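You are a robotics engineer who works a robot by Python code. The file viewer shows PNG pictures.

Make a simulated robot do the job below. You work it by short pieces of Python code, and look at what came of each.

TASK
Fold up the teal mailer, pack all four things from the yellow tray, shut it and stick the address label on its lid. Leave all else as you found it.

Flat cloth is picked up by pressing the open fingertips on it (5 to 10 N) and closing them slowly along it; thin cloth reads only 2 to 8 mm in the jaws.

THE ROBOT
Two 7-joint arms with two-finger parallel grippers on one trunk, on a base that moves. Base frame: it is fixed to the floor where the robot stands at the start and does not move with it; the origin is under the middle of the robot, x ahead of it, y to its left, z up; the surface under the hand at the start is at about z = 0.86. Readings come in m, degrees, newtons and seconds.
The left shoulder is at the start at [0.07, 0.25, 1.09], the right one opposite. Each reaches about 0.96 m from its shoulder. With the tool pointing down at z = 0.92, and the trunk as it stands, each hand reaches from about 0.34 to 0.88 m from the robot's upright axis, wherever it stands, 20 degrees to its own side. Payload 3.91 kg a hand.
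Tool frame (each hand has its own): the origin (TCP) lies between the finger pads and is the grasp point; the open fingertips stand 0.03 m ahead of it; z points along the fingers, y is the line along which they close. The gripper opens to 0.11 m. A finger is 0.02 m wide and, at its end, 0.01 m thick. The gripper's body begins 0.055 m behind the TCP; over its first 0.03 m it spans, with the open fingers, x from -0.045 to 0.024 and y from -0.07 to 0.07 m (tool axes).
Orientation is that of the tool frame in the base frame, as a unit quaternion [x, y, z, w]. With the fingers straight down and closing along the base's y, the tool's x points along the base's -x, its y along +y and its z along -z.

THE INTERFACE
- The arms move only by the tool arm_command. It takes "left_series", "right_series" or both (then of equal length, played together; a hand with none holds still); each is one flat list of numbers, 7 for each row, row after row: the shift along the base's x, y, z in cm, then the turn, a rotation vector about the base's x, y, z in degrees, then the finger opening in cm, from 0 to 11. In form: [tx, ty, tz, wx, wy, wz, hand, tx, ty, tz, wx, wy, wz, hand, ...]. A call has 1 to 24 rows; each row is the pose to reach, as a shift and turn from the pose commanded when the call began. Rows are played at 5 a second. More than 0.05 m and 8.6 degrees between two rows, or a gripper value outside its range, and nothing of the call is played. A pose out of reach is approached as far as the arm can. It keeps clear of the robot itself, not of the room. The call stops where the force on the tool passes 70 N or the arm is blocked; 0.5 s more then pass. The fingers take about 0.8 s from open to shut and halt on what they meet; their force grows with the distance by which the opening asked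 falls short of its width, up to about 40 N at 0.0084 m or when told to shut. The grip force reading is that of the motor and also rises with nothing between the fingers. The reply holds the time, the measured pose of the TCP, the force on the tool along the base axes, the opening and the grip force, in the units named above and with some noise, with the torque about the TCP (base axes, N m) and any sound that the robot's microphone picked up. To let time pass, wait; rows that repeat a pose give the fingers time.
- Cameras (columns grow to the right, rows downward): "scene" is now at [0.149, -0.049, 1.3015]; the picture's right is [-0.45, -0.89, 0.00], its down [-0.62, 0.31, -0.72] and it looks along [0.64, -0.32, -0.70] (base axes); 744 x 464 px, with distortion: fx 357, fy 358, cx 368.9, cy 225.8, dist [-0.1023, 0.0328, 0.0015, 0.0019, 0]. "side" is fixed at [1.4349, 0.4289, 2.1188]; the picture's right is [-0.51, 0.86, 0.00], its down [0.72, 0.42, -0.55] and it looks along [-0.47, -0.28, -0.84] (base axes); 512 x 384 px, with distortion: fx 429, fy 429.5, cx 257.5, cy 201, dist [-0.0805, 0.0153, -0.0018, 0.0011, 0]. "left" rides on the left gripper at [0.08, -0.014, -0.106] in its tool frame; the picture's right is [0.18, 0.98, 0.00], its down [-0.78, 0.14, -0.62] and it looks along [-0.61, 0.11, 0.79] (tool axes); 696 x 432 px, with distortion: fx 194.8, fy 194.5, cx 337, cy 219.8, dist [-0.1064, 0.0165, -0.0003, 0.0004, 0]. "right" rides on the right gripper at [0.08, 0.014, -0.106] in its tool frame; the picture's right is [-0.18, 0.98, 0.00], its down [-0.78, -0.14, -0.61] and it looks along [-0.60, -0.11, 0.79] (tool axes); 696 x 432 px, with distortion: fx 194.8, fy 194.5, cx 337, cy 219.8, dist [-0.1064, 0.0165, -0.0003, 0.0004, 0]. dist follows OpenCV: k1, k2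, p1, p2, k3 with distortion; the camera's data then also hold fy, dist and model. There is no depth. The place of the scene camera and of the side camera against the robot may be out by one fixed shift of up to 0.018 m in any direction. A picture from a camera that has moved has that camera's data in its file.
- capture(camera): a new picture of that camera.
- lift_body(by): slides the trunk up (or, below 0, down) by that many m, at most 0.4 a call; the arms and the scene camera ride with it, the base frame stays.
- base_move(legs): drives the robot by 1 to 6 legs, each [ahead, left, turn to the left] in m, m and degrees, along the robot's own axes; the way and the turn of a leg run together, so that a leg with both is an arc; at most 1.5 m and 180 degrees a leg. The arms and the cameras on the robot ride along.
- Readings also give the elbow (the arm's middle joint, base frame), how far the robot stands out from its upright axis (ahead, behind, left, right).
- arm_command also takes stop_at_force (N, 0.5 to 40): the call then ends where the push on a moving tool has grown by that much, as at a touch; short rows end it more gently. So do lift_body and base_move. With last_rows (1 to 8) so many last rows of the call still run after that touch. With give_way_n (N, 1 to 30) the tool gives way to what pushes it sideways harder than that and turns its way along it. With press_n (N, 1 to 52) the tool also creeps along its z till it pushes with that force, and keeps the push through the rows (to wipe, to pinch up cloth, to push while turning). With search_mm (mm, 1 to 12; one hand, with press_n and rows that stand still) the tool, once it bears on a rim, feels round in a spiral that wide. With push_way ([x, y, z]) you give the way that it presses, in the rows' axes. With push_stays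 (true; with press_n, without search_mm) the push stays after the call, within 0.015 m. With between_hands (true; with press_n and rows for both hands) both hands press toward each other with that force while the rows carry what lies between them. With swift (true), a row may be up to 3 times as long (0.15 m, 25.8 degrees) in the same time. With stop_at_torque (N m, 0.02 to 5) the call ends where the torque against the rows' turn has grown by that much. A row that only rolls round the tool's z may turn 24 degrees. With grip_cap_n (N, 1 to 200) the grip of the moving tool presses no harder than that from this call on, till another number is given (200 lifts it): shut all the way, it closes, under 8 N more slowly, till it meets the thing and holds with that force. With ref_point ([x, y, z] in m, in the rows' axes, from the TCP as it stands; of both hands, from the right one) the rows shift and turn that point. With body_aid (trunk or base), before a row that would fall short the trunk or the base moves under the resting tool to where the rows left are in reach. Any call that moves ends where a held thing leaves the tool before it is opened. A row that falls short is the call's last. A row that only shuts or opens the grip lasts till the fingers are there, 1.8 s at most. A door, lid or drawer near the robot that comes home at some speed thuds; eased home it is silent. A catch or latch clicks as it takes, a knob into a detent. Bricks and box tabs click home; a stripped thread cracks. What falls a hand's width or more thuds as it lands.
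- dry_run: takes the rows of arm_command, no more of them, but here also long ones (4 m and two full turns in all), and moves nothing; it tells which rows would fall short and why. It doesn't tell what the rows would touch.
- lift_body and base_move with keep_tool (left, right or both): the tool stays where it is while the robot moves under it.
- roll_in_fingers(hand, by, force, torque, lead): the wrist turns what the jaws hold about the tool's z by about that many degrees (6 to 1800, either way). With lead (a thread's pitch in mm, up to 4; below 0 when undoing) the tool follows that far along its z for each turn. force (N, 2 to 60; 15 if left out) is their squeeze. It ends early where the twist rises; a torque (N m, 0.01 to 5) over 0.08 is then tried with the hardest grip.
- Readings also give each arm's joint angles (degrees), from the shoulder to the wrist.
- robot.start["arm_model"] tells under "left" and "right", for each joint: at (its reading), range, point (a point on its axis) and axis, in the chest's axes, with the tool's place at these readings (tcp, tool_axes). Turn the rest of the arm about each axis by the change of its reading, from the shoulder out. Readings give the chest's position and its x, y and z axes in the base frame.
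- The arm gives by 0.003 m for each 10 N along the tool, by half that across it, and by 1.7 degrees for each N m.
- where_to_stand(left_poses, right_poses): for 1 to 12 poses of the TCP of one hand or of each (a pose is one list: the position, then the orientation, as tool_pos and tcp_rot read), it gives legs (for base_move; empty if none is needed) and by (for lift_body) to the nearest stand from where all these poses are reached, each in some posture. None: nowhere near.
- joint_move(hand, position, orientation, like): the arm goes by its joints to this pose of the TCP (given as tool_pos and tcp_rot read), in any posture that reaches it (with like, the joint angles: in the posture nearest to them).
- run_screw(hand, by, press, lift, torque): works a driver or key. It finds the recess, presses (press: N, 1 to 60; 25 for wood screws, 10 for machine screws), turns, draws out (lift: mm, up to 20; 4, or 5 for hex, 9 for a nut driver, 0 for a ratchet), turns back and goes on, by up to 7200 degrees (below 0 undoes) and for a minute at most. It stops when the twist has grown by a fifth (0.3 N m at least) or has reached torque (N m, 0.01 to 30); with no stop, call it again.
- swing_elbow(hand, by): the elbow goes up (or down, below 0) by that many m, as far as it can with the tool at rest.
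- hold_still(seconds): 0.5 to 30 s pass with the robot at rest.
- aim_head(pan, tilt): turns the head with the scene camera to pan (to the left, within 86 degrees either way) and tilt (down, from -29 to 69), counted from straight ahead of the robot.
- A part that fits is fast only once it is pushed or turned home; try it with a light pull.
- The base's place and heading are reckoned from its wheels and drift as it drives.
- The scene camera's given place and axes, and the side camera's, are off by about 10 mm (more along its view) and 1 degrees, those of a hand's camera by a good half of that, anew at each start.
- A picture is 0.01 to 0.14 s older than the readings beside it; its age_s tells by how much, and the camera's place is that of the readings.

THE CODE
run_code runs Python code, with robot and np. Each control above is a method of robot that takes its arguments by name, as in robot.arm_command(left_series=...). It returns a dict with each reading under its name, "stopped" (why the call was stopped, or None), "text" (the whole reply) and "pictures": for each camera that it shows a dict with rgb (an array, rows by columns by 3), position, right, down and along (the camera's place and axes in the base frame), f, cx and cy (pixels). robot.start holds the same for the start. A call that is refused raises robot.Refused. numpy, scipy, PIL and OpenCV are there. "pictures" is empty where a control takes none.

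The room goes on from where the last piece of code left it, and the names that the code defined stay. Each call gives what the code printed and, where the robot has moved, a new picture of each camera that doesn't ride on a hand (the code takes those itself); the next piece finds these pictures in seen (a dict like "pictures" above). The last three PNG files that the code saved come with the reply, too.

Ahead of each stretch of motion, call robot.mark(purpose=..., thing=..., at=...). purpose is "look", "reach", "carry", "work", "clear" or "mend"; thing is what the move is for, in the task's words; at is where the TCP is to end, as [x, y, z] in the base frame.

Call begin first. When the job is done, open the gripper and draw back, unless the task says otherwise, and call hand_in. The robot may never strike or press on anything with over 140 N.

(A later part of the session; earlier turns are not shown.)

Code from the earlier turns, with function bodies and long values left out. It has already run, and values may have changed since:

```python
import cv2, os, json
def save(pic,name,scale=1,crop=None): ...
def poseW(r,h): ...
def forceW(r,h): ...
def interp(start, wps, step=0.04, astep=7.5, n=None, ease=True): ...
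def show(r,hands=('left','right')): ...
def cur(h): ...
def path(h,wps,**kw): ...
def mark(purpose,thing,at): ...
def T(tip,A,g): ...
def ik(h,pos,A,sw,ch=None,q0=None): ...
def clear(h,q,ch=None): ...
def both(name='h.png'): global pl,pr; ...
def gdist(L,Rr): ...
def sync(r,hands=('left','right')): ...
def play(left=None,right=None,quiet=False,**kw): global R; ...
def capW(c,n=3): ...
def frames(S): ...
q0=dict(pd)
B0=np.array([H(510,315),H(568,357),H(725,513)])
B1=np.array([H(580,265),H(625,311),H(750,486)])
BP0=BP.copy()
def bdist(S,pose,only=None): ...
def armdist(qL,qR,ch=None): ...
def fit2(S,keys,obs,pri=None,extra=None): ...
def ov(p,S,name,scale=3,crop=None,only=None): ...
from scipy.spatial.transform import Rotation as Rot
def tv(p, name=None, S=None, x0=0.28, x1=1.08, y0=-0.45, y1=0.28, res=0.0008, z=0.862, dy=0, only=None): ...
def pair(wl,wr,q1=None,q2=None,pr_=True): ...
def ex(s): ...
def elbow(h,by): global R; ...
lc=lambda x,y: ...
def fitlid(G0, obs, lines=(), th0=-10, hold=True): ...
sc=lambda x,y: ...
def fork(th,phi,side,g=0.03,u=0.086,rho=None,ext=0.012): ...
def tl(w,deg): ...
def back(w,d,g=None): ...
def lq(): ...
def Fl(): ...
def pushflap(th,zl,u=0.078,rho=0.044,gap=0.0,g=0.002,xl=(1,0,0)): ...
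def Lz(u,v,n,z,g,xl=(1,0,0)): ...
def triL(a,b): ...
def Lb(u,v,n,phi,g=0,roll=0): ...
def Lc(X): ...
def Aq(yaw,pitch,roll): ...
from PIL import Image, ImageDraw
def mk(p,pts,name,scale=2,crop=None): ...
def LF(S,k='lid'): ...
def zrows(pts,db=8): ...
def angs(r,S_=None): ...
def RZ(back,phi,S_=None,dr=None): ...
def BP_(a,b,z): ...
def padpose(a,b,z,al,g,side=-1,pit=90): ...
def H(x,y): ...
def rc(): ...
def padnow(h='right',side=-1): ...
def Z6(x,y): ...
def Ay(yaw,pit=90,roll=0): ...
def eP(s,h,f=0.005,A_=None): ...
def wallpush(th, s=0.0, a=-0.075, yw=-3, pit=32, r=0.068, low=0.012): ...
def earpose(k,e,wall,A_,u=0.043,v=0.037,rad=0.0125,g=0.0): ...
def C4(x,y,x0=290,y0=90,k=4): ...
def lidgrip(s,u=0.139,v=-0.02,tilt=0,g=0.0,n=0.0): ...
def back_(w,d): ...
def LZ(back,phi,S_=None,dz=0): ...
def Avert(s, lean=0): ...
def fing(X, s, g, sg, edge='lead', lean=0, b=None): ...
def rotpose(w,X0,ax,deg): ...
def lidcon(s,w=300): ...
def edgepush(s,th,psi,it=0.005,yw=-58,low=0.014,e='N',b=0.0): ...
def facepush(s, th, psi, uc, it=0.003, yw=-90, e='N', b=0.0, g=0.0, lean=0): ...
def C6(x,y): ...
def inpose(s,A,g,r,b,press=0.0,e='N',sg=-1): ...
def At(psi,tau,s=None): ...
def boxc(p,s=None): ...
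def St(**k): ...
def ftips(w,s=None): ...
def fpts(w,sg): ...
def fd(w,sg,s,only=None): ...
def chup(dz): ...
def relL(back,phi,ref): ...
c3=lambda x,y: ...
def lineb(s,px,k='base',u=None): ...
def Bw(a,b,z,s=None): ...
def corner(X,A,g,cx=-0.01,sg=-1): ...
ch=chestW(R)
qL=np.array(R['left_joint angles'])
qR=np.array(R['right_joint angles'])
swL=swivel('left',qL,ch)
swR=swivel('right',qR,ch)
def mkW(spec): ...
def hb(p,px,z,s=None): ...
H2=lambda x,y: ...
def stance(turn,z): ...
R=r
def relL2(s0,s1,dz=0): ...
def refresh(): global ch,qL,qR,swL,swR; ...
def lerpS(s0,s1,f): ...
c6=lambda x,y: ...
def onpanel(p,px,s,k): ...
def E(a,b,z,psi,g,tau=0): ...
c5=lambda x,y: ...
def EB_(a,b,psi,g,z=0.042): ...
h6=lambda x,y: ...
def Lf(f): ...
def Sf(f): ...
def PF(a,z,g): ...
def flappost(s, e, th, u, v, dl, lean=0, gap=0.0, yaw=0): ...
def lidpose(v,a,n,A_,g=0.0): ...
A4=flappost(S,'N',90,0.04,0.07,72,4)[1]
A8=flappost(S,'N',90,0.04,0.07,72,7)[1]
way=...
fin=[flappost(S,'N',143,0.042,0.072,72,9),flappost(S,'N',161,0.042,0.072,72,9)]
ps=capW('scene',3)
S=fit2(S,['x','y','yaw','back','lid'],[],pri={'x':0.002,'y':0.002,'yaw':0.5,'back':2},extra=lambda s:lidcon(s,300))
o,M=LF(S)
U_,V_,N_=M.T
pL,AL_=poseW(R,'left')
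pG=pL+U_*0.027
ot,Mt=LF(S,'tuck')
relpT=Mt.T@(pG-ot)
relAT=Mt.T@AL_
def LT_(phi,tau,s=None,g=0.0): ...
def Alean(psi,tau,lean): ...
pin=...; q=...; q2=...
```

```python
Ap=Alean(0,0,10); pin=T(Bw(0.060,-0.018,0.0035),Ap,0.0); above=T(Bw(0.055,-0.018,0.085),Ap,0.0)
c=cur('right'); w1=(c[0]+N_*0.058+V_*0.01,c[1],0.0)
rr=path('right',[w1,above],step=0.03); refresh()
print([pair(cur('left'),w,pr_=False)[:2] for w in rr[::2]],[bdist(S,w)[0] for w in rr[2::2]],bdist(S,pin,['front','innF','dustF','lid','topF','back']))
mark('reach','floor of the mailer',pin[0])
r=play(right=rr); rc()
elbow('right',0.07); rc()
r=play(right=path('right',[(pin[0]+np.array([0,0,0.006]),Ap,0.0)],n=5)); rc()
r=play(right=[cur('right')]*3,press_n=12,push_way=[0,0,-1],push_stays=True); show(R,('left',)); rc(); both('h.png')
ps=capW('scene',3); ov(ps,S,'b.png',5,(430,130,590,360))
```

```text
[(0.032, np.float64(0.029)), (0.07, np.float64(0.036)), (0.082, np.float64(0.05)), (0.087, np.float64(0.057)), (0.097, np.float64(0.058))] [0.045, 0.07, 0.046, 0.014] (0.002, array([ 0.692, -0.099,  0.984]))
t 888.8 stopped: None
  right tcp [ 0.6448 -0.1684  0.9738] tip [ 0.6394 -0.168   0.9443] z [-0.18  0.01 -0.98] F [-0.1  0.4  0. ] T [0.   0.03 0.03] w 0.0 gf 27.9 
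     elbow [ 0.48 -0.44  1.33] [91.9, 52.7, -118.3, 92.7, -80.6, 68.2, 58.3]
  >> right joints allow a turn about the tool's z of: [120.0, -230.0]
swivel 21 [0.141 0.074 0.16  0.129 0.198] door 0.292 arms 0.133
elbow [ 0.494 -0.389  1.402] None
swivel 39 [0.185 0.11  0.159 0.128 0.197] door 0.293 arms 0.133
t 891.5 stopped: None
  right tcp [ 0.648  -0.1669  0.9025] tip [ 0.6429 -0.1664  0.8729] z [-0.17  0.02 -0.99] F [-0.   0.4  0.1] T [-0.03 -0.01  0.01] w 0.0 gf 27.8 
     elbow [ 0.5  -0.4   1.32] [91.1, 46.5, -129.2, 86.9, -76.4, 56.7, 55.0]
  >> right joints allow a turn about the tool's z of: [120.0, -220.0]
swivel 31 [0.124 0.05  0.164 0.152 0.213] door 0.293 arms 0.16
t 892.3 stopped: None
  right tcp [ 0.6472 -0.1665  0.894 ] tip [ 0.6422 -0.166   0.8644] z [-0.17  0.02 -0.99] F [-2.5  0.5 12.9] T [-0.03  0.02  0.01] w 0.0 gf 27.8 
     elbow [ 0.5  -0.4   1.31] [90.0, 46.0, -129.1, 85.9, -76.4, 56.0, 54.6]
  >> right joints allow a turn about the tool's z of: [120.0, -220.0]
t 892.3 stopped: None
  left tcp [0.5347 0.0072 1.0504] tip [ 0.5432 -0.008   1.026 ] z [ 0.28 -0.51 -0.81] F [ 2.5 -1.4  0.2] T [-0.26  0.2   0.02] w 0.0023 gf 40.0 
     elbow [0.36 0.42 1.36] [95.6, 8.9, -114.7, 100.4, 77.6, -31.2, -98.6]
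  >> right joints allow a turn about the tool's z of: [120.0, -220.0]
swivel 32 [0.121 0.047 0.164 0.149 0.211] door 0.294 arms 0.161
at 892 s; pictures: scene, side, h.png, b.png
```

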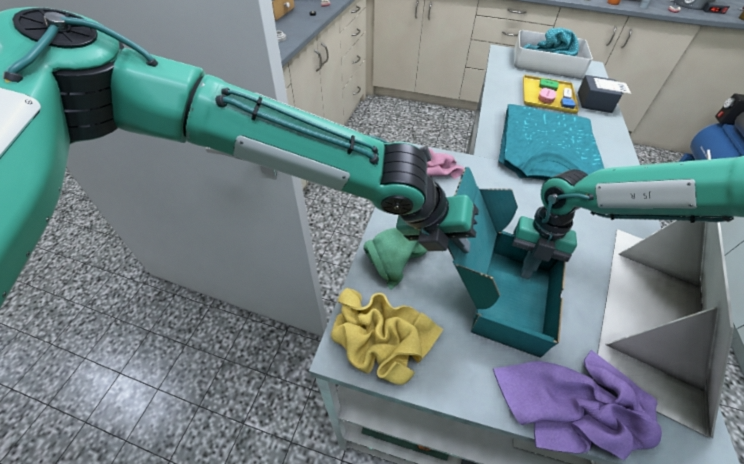

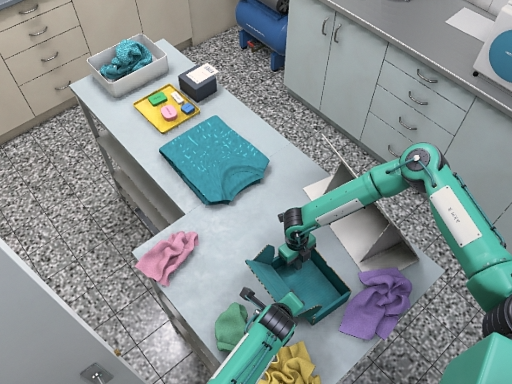

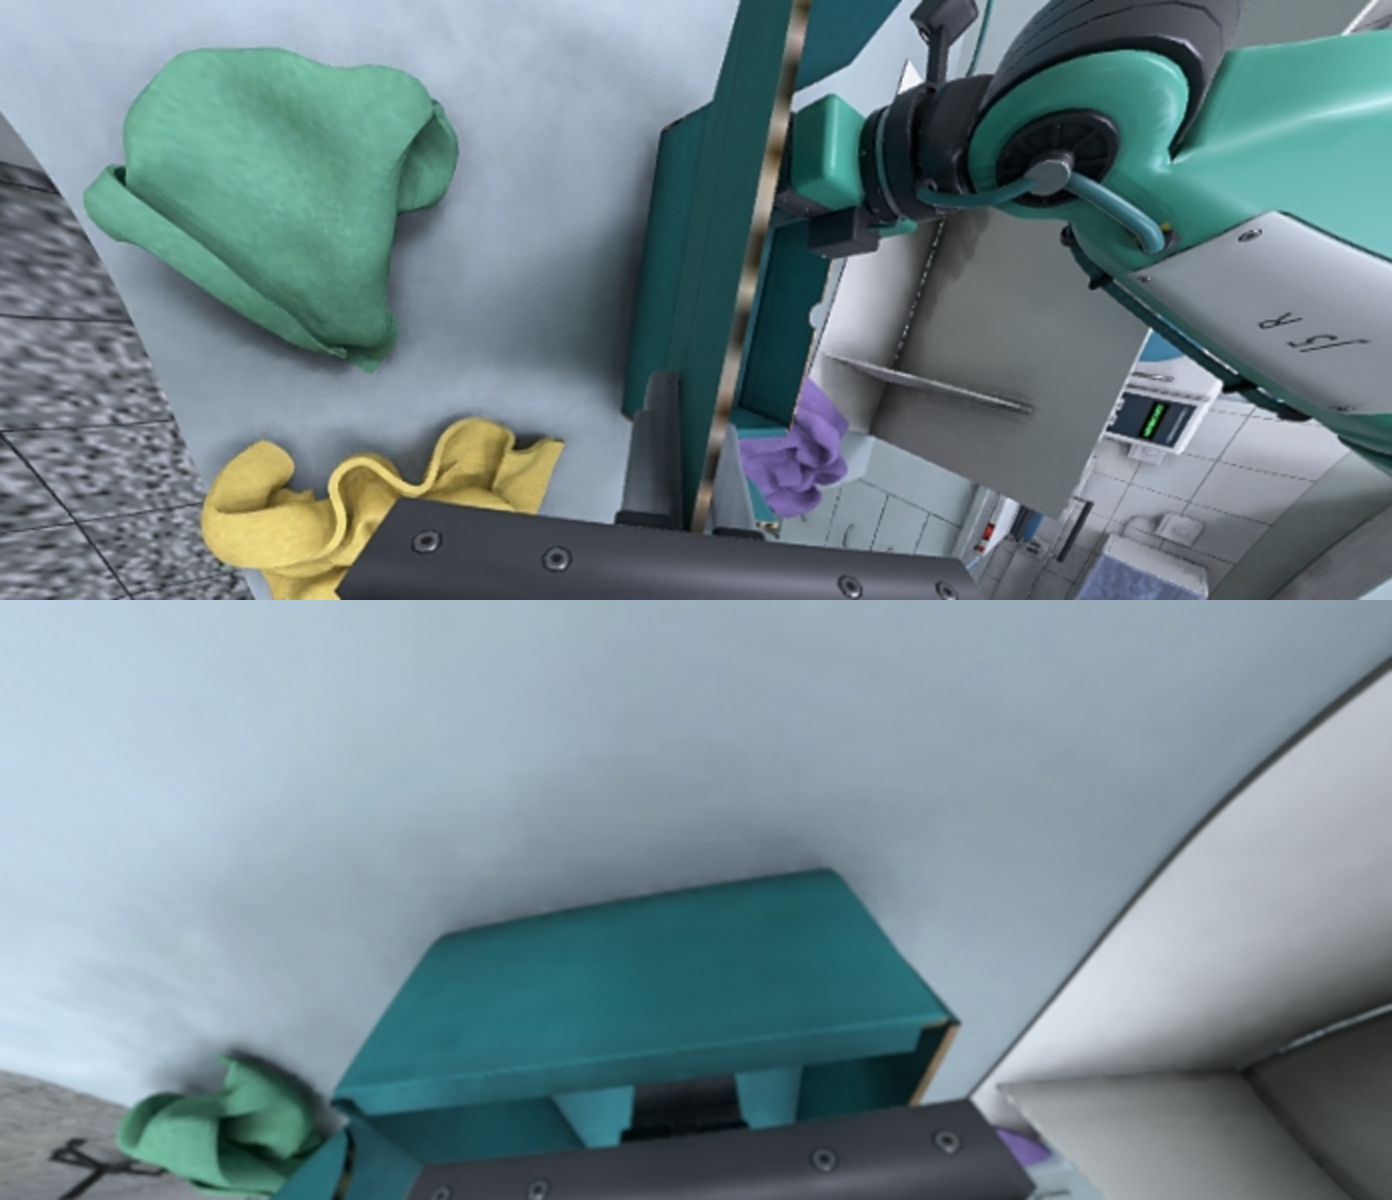

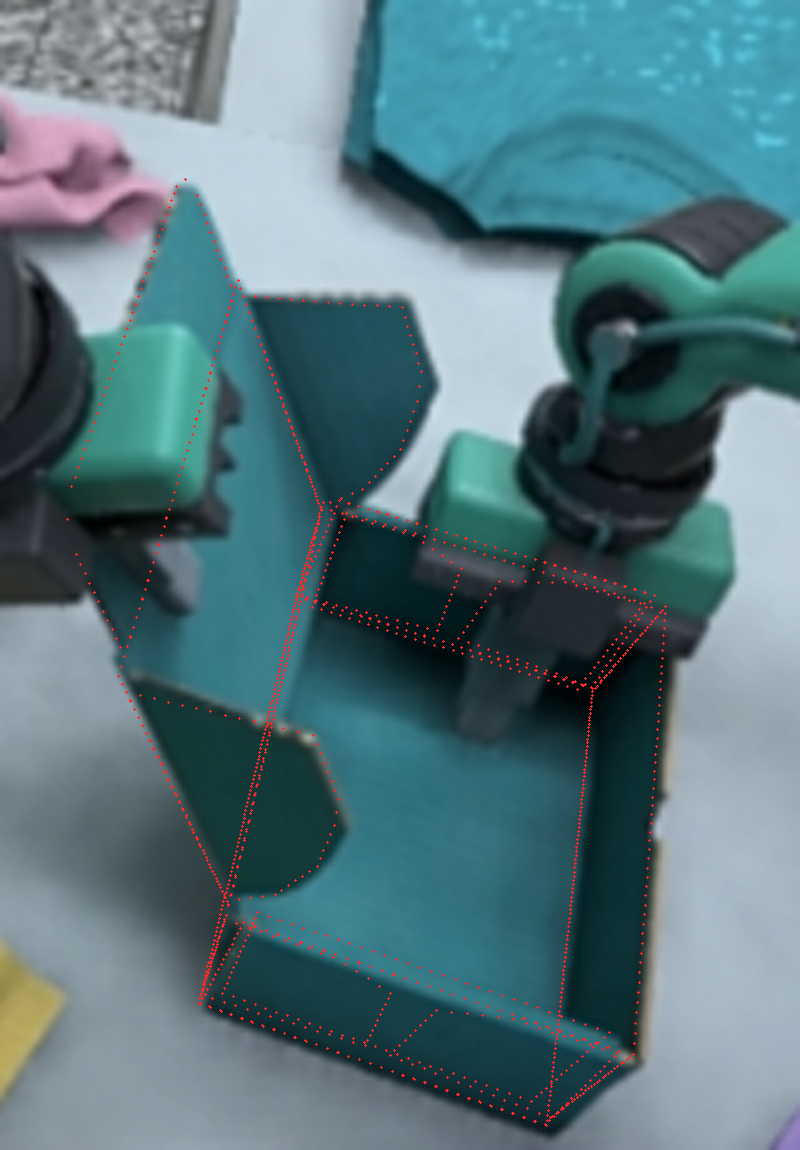

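```python
pL,AL_=poseW(R,'left'); sync(R,('left',))
wG=LT_(60.5,0); w0=(cur('left')[0],cur('left')[1],0.011); w1=(wG[0],wG[1],0.011)
mark('reach','tuck flap of the mailer',wG[0])
r=play(left=[w0,w0]+interp(w0,[w1],n=3)+[wG]*3); 
pl=capW('left',2); ps=capW('scene',2); save(pl,'a.png',3,(220,0,480,280)); save(ps,'b.png',6,(420,160,520,290))
```

```text
t 895.3 stopped: None
  left tcp [0.5388 0.0206 1.0725] tip [0.5474 0.0055 1.048 ] z [ 0.29 -0.5  -0.82] F [0.5 0.6 2.9] T [ 0.03  0.43 -0.25] w 0.0022 gf 40.1 
     elbow [0.35 0.43 1.37] [97.8, 10.9, -113.6, 101.6, 81.3, -32.7, -101.6]
  >> left joints allow a turn about the tool's z of: [70.0, -310.0]
at 895 s; pictures: scene, side, a.png, b.png
```

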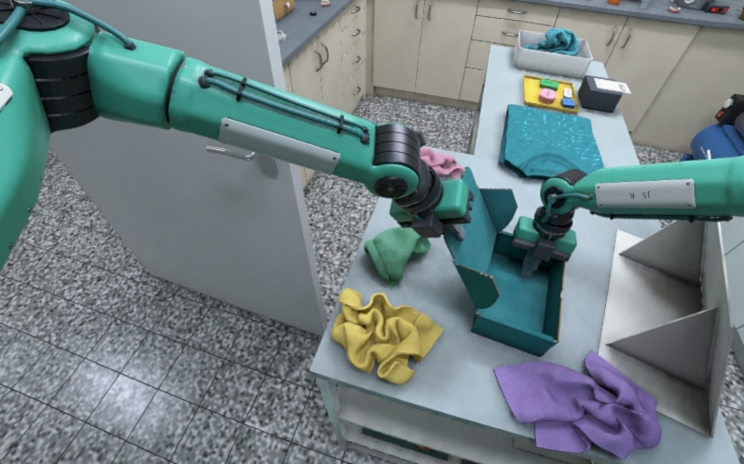

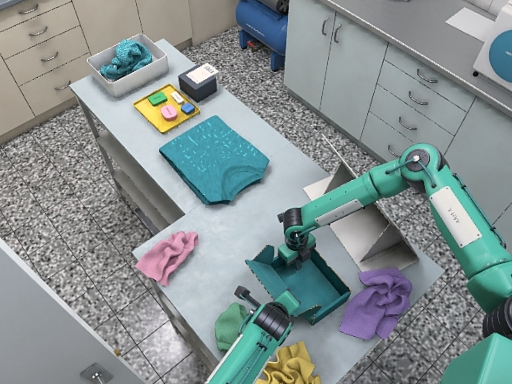

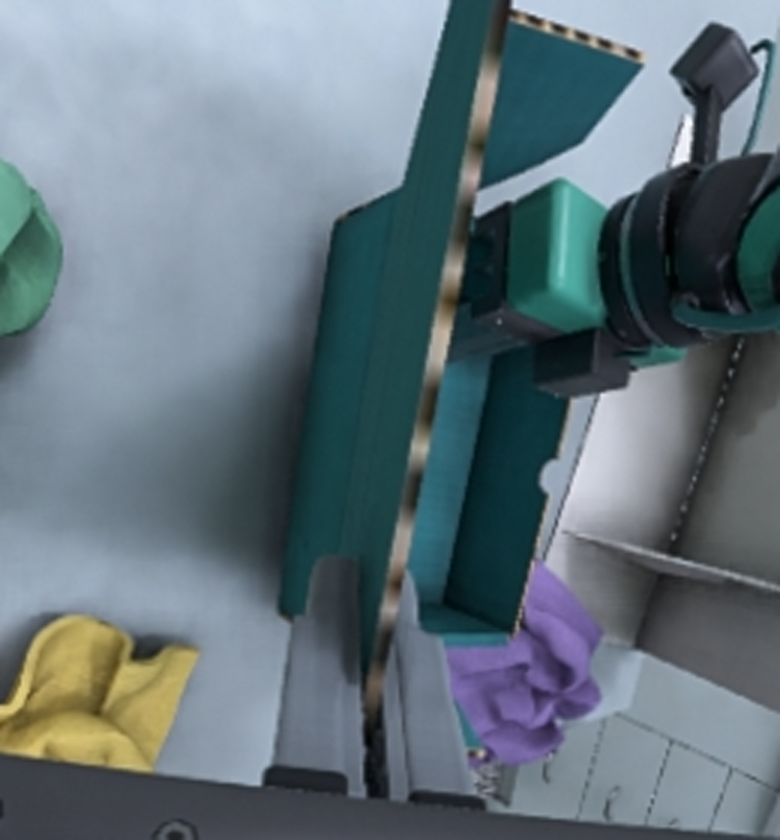

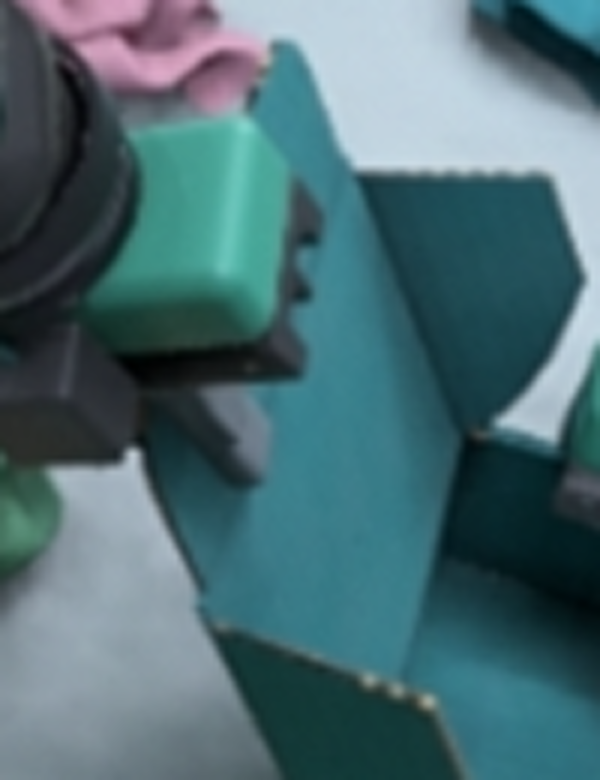

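```python
sync(R,('left',)); pL,AL_=poseW(R,'left')
ot,Mt=LF(St(tuck=0),'tuck'); relpT=Mt.T@(cur('left')[0]-ot); relAT=Mt.T@AL_; print(relpT+0.03*relAT[:,2])
Wt=[LT_(ph,ta) for ph,ta in [(56,15),(51,30),(47,45),(43,60),(40,75),(38,90)]]
mark('work','tuck flap of the mailer',Wt[-1][0])
r=play(left=path('left',Wt[:3],astep=6)); print(forceW(R,'right'))
if np.linalg.norm(forceW(R,'left'))<12:
    r=play(left=path('left',Wt[3:],astep=6)+[Wt[-1]]); show(R,('right',)); rc()
ps=capW('scene',2); ov(ps,St(lid=38-S['back'],tuck=90),'b.png',5,(410,130,590,360))
```

```text
[ 0.0108 -0.0515 -0.0039]
t 897.2 stopped: None
  left tcp [0.5395 0.024  1.0614] tip [0.5497 0.0236 1.0332] z [ 0.34 -0.01 -0.94] F [ 2.1 -2.6 -0.4] T [-0.43 -0.78  0.01] w 0.0022 gf 40.0 
     elbow [0.38 0.33 1.43] [106.7, -4.3, -120.0, 97.3, 81.3, -54.4, -97.8]
  >> left joints allow a turn about the tool's z of: [70.0, -320.0]
[-2.5177  1.6003 13.    ]
t 899.3 stopped: None
  left tcp [0.5379 0.0131 1.0414] tip [0.5497 0.029  1.0189] z [ 0.39  0.53 -0.75] F [-1.7 -2.   0.8] T [-0.22 -0.36 -0.2 ] w 0.0022 gf 40.3 
     elbow [0.39 0.24 1.36] [95.8, -18.1, -116.8, 84.4, 71.2, -94.0, -104.9]
  >> left joints allow a turn about the tool's z of: [60.0, -290.0]
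t 899.3 stopped: None
  right tcp [ 0.6498 -0.1633  0.8938] tip [ 0.6448 -0.1626  0.8642] z [-0.16  0.02 -0.99] F [-0.6  2.5 10.5] T [ 0.07 -0.05  0.01] w 0.0 gf 27.2 
     elbow [ 0.5  -0.4   1.31] [90.2, 45.9, -128.9, 86.0, -76.5, 56.0, 54.7]
  >> left joints allow a turn about the tool's z of: [60.0, -290.0]
swivel 31 [0.119 0.047 0.166 0.152 0.213] door 0.322 arms 0.071
at 899 s; pictures: scene, side, b.png
```

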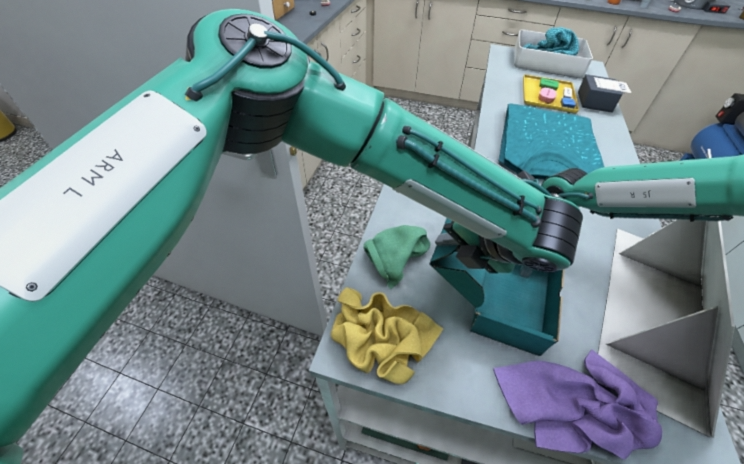

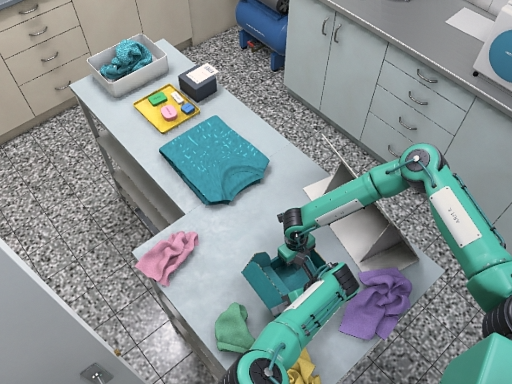

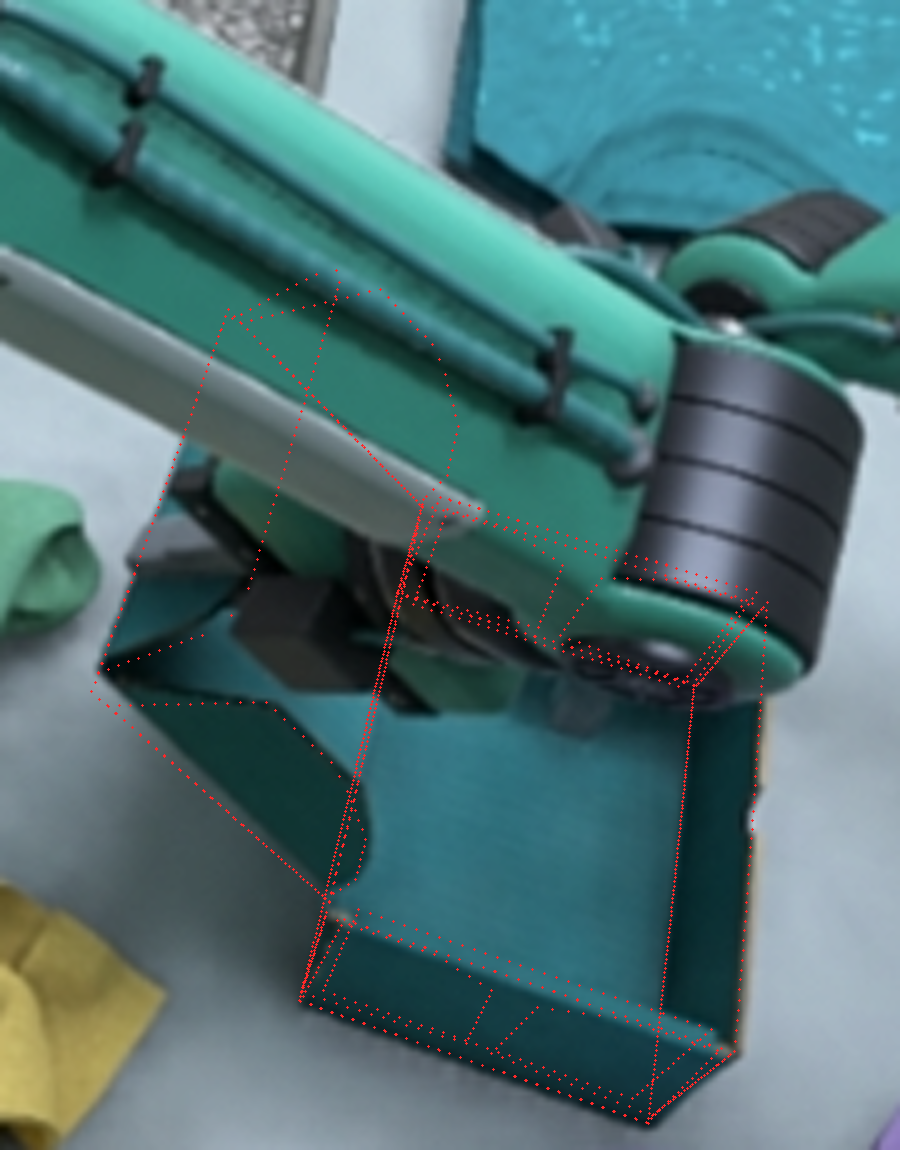

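```python
wr_=LT_(53,50); wo=LT_(55,46,g=0.03); wu=(wo[0]-wo[1][:,2]*0.075,wo[1],0.04)
rl=path('left',[LT_(44,72),wr_],astep=7)+[wo,wo]+interp(wo,[wu],n=3)
mark('clear','tuck flap of the mailer',wu[0])
r=play(left=rl); show(R,('right',)); rc()
ps=capW('scene',3); pd=capW('side',4); pl=capW('left',2); ov(ps,St(lid=56-S['back'],tuck=44),'b.png',5,(410,130,590,360)); save(pd,'d.png',3)
```

```text
t 901.9 stopped: None
  left tcp [ 0.5114 -0.006   1.1401] tip [ 0.5216 -0.0017  1.1122] z [ 0.34  0.14 -0.93] F [ 0.1 -0.6 -0.8] T [-0.03  0.02  0.  ] w 0.0402 gf 0.0 
     elbow [0.38 0.33 1.39] [99.8, -4.8, -99.8, 97.9, 77.4, -85.1, -101.4]
  >> left joints allow a turn about the tool's z of: [70.0, -290.0]
t 901.9 stopped: None
  right tcp [ 0.6496 -0.1632  0.8938] tip [ 0.6447 -0.1627  0.8642] z [-0.17  0.02 -0.99] F [-0.4  1.  12.6] T [ 0.06 -0.05  0.01] w 0.0 gf 27.9 
     elbow [ 0.5  -0.39  1.31] [90.0, 45.9, -128.9, 85.9, -76.5, 55.8, 54.7]
  >> left joints allow a turn about the tool's z of: [70.0, -290.0]
swivel 31 [0.121 0.049 0.167 0.153 0.214] door 0.295 arms 0.141
at 902 s; pictures: scene, side, b.png, d.png
```

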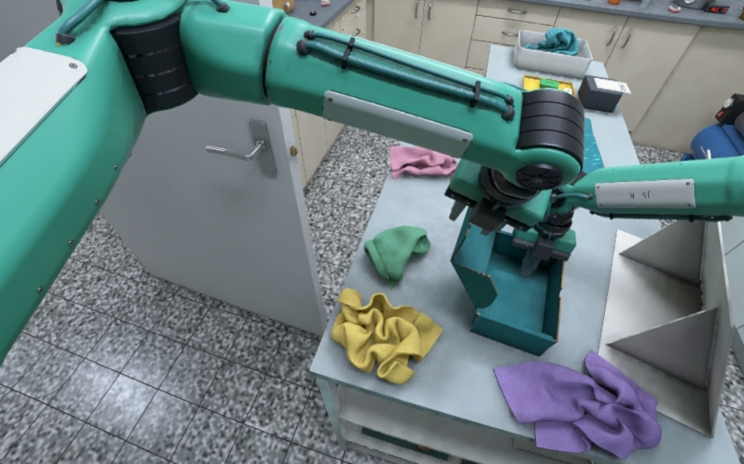

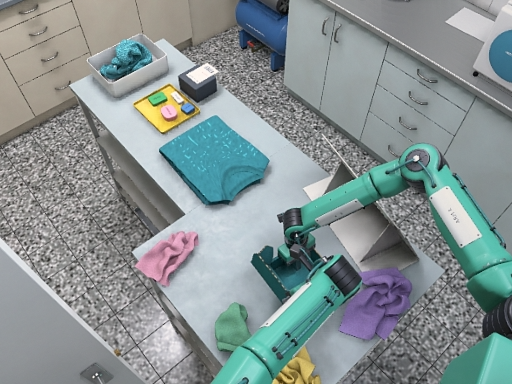

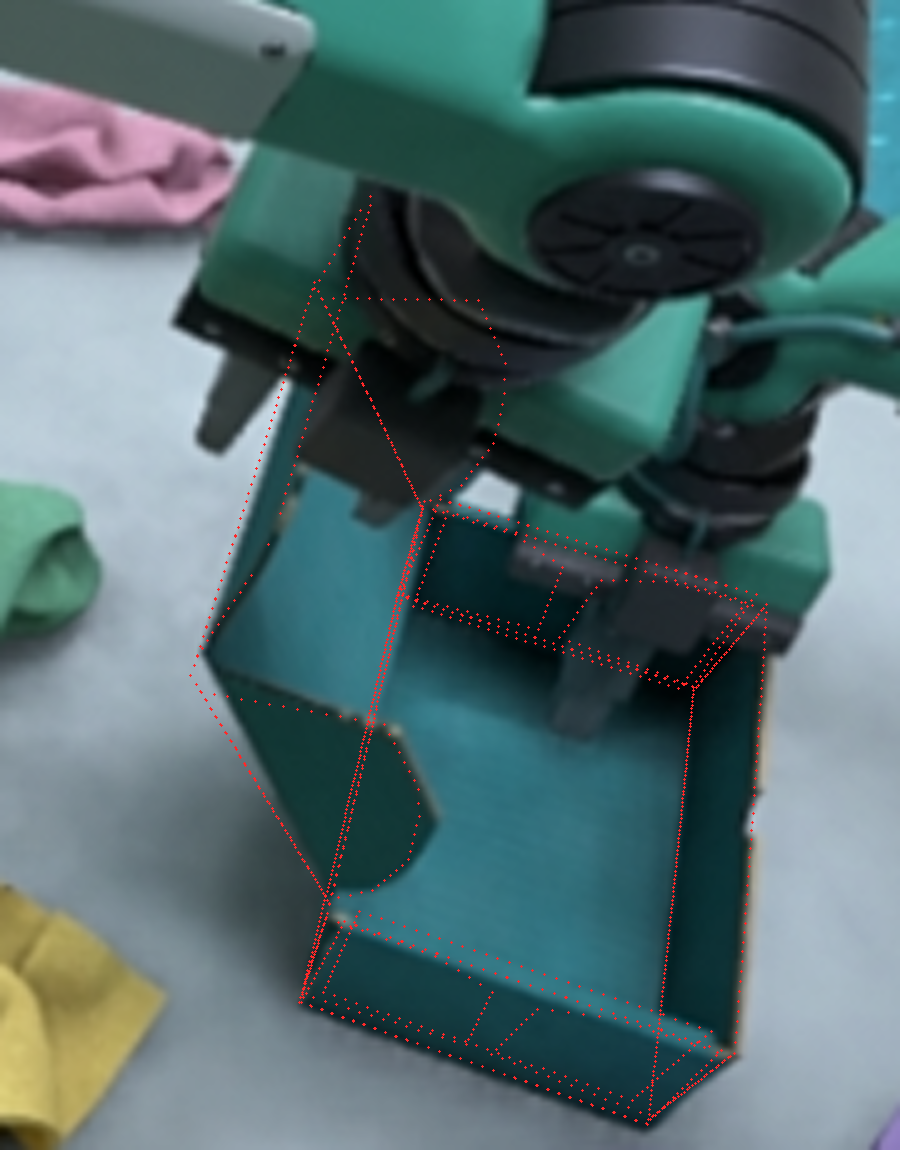

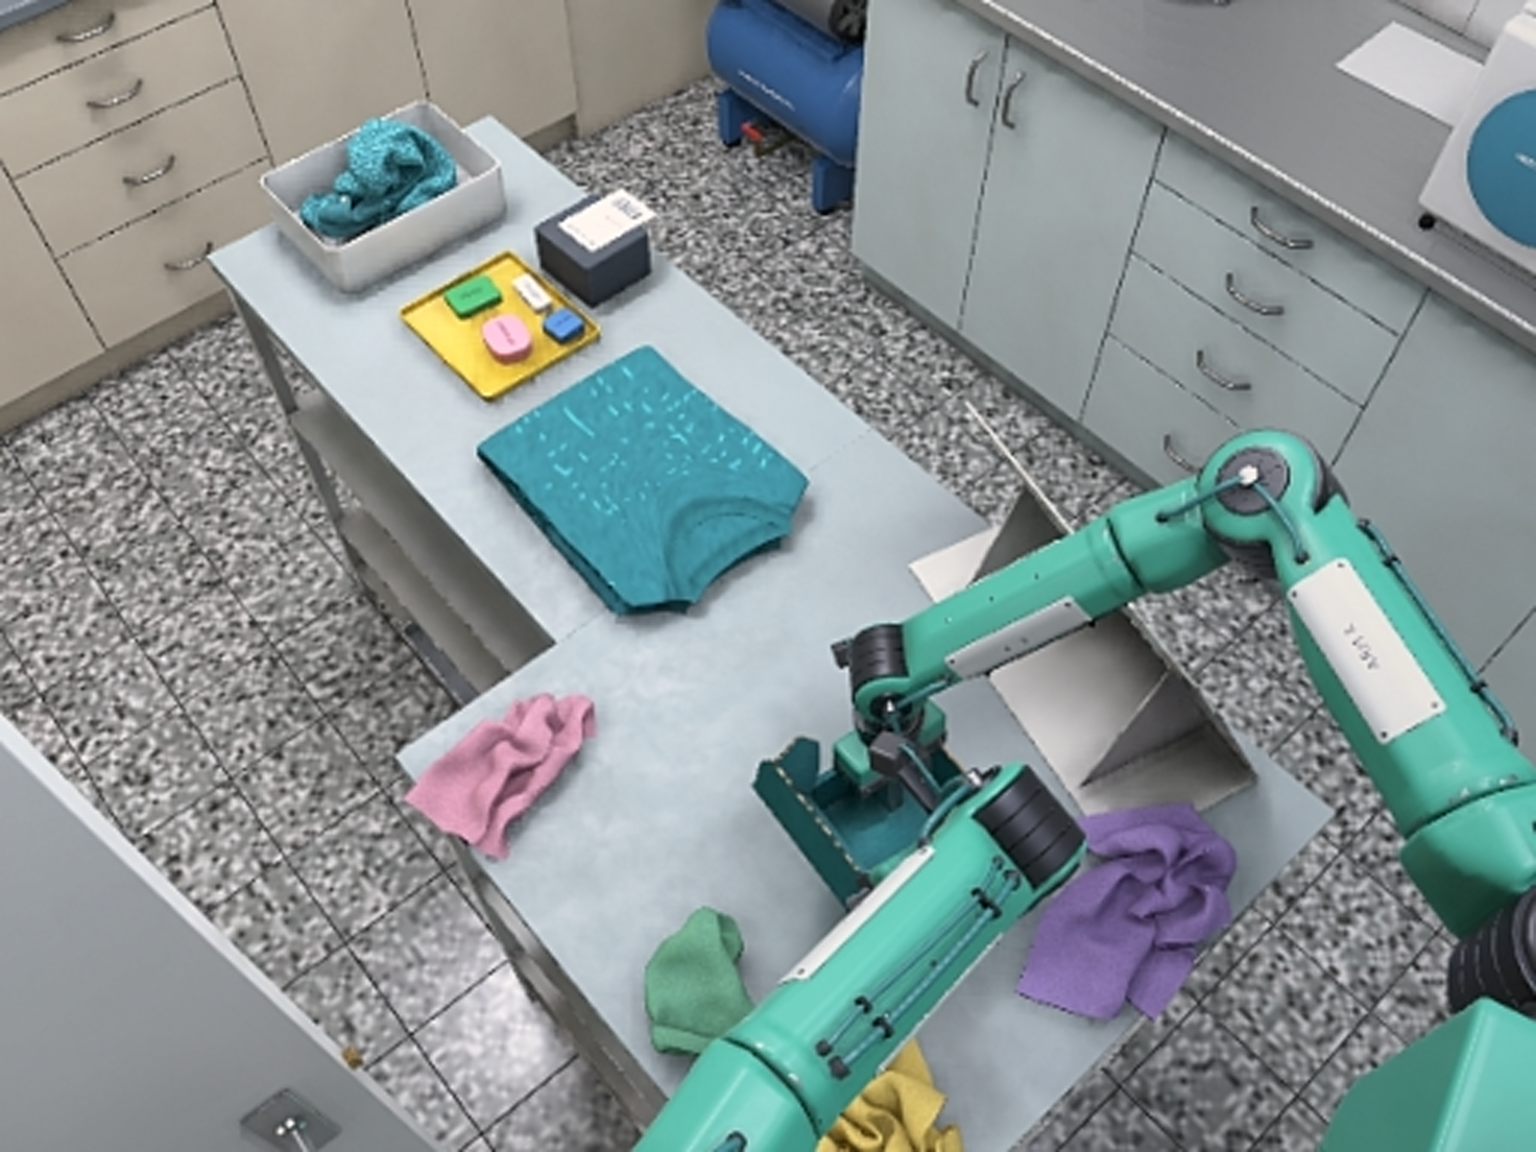

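```python
print(type(q0),q0.keys() if hasattr(q0,'keys') else '',q0['position'],pd['position'])
a=tv(pd,None,None,0.25,2.05,-0.62,0.28,0.0013,0.86,0.0); b=tv(q0,None,None,0.25,2.05,-0.62,0.28,0.0013,0.86,0.0)
Image.fromarray(np.hstack([b,a])).save('a.png'); save(q0,'d.png',3)
print(B0,B1,BP0.shape)
```

```text
<class 'dict'> dict_keys(['position', 'right', 'down', 'along', 'f', 'cx', 'cy', 'fy', 'dist', 'model', 'age_s', 'rgb']) [0.2965 0.3384 2.1188] [0.2966 0.3384 2.1188]
[[ 0.855  -0.2571]
 [ 0.7696 -0.2679]
 [ 0.5206 -0.2577]] [[ 0.8516 -0.3683]
 [ 0.7702 -0.3616]
 [ 0.5238 -0.3014]] (356, 3)
at 902 s; pictures: a.png, d.png
```

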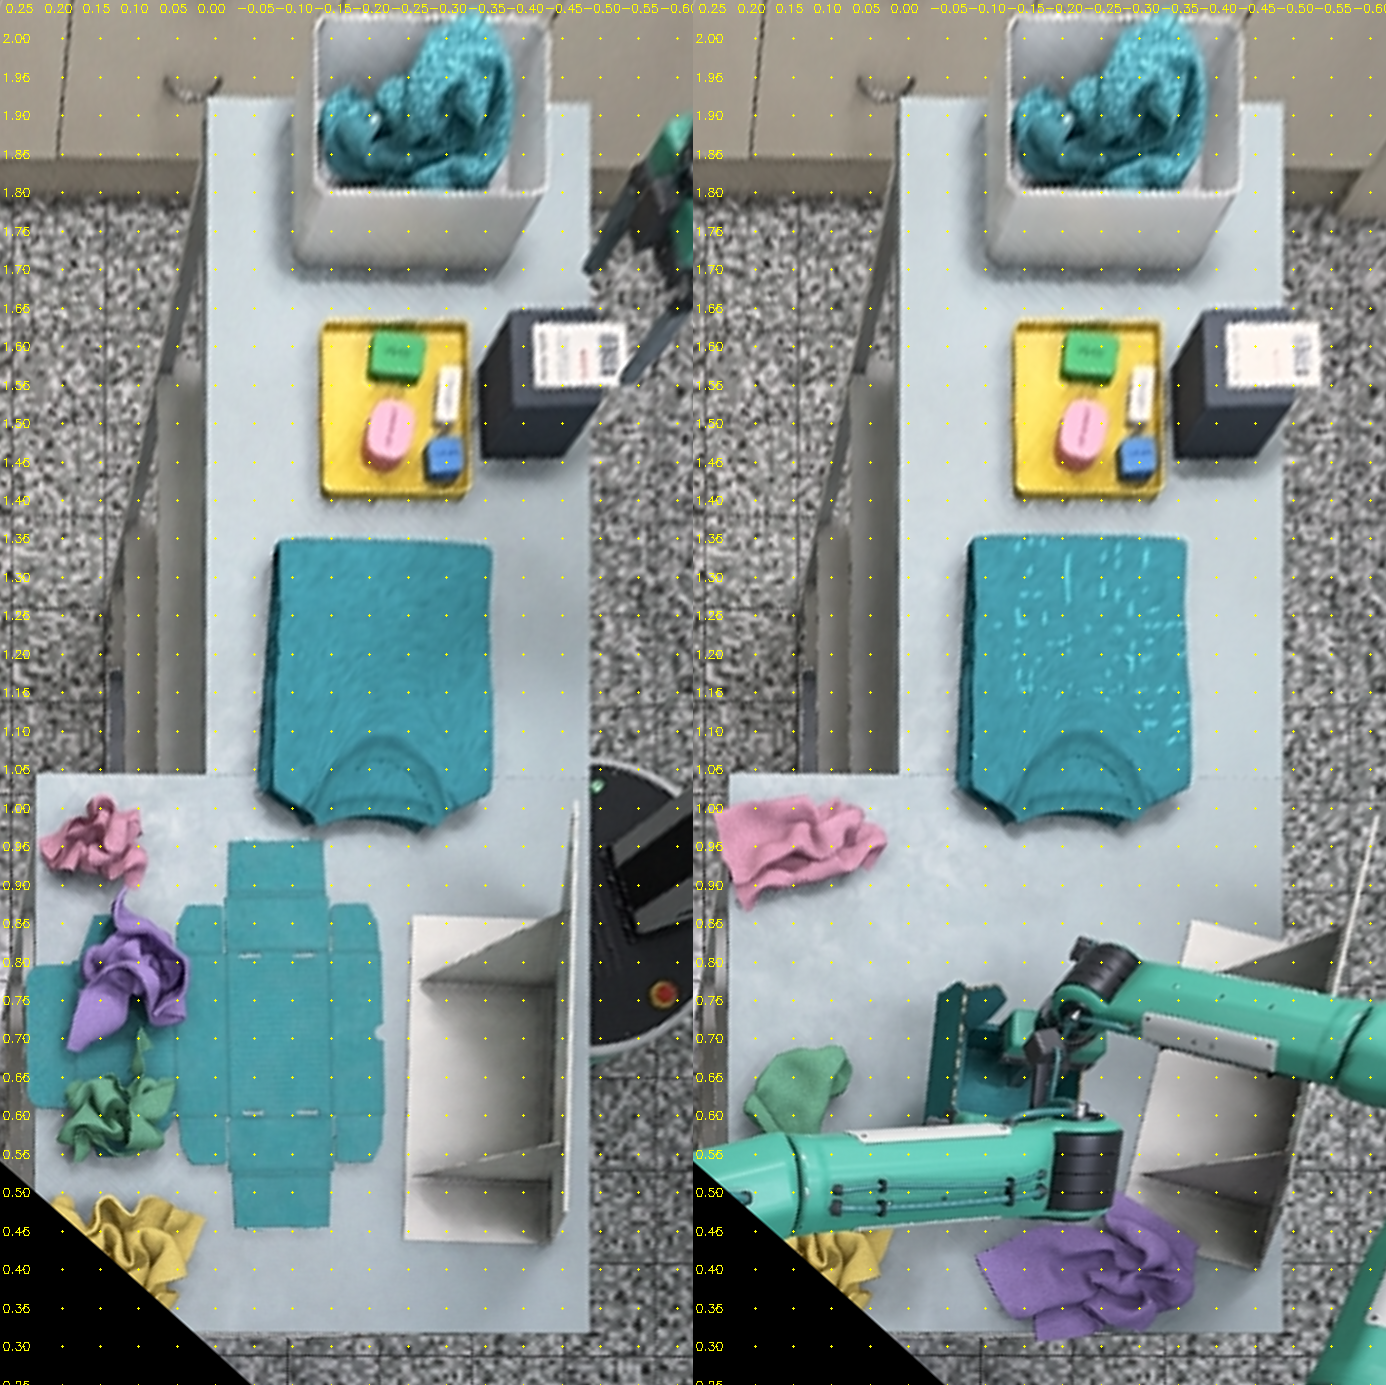

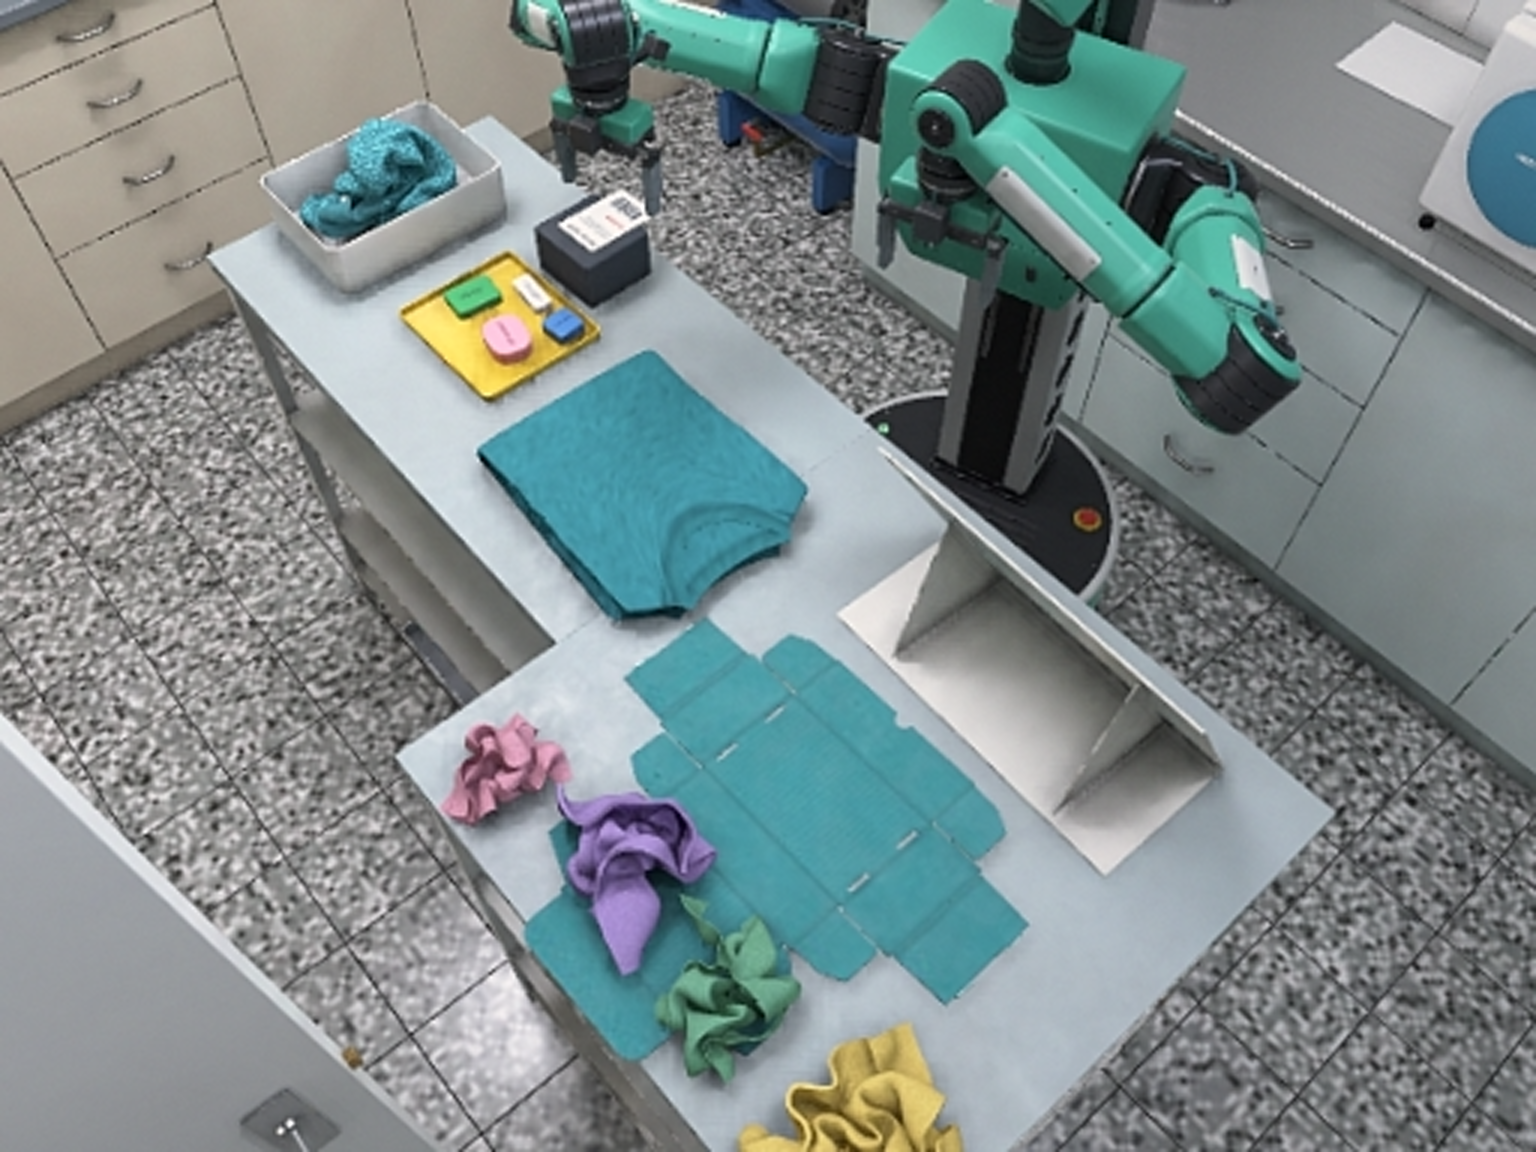

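```python
def mask_of(p,kind):
    im=np.asarray(p['rgb']).astype(np.uint8); h=cv2.cvtColor(im,cv2.COLOR_RGB2HSV).astype(int)
    return {'purple':(h[...,0]>122)&(h[...,0]<145)&(h[...,1]>60),'pink':((h[...,0]>155)|(h[...,0]<3))&(h[...,1]>45),'green':(h[...,0]>55)&(h[...,0]<76)&(h[...,1]>70)}[kind]
def cen(p,kind,z,box):
    im=tv(p,None,None,box[0],box[1],box[2],box[3],0.002,z); h=cv2.cvtColor(im,cv2.COLOR_RGB2HSV).astype(int)
    m=mask_of({'rgb':im},kind); i,j=np.nonzero(m); return np.round([box[1]-i.mean()*0.002,box[3]-j.mean()*0.002],3),round(m.sum()*4e-6,4)
print('purple start',cen(q0,'purple',0.88,(0.6,1.0,-0.1,0.3)),'now side',cen(pd,'purple',0.875,(0.25,0.6,-0.45,0.0)),'scene',cen(ps,'purple',0.875,(0.25,0.6,-0.45,0.0)))
print('pink',cen(q0,'pink',0.878,(0.8,1.1,-0.1,0.3)),cen(pd,'pink',0.872,(0.8,1.1,-0.1,0.3)))
print('green',cen(q0,'green',0.88,(0.5,0.75,0,0.3)),cen(ps,'green',0.875,(0.5,0.75,0,0.3)))
Image.fromarray(np.hstack([tv(ps,None,None,0.27,0.55,-0.45,-0.05,0.0005,0.88),tv(pd,None,None,0.27,0.55,-0.45,-0.05,0.0005,0.88,0.022)])).save('a.png')
```

```text
purple start (array([0.771, 0.116]), np.float64(0.0158)) now side (array([ 0.394, -0.233]), np.float64(0.0334)) scene (array([ 0.398, -0.267]), np.float64(0.033))
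pink (array([0.943, 0.155]), np.float64(0.0097)) (array([0.947, 0.152]), np.float64(0.0203))
green (array([0.592, 0.144]), np.float64(0.0049)) (array([0.552, 0.105]), np.float64(0.0008))
at 902 s; pictures: a.png
```

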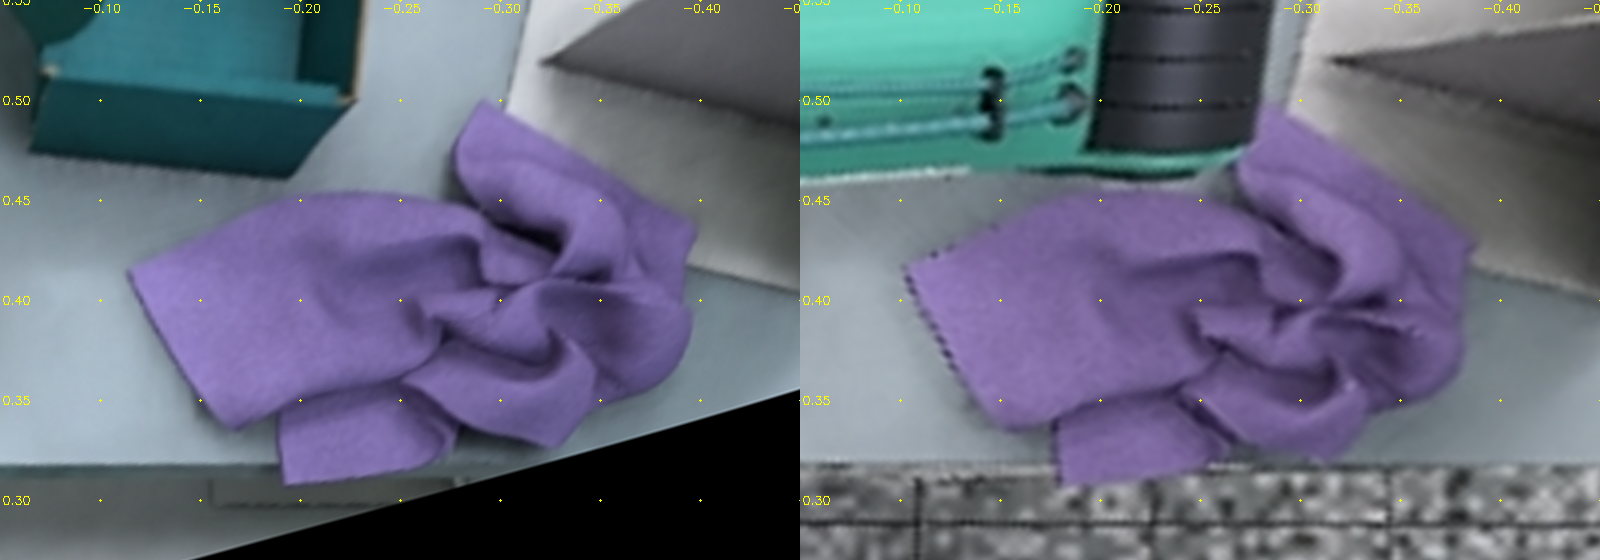

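```python
refresh(); G0=np.array([0.398,-0.272,0.866])
Sx=St(lid=60-S['back'],tuck=44)
res=[]
for h,q0_,sws in (('right',qR,(15,30)),('left',qL,(10,25))):
  for yaw in (-90,-60,-30,0,30,60,90,120,150,180):
    for pit in (90,75,62,50,105,118):
        A_=Aq(yaw,pit,0); w=T(G0,A_,0.07); out=[]
        for sw in sws:
            q,e=ik(h,w[0],w[1],sw,ch,q0_); out.append((e,clear(h,q)[0].min(),q))
        e=max(o_[0] for o_ in out); c_=min(o_[1] for o_ in out)
        if e<0.02 and c_>0.015: res.append((h,yaw,pit,c_,bdist(Sx,w)[0],out[0][2].round(0)))
for r_ in res: print(r_)
```

```text
('right', -30, 75, np.float64(0.018), 0.047, array([  19.,   78.,  -70.,  136., -152.,   74.,  117.]))
('right', 0, 75, np.float64(0.033), 0.067, array([ -20.,   78.,  -31.,  136., -154.,   64.,   81.]))
('right', 30, 75, np.float64(0.027), 0.085, array([ -41.,   75.,   -7.,  134., -146.,   55.,   42.]))
('right', 150, 105, np.float64(0.018), 0.042, array([  19.,   78.,  -70.,  136., -152.,   74.,  -63.]))
('right', 180, 105, np.float64(0.033), 0.061, array([-20.,  78., -31., 136.,  26., -64.,  81.]))
('right', 180, 118, np.float64(0.067), 0.068, array([-35.,  72., -22., 138.,   3., -64.,  87.]))
at 902 s; pictures: none, as the robot has not moved
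```

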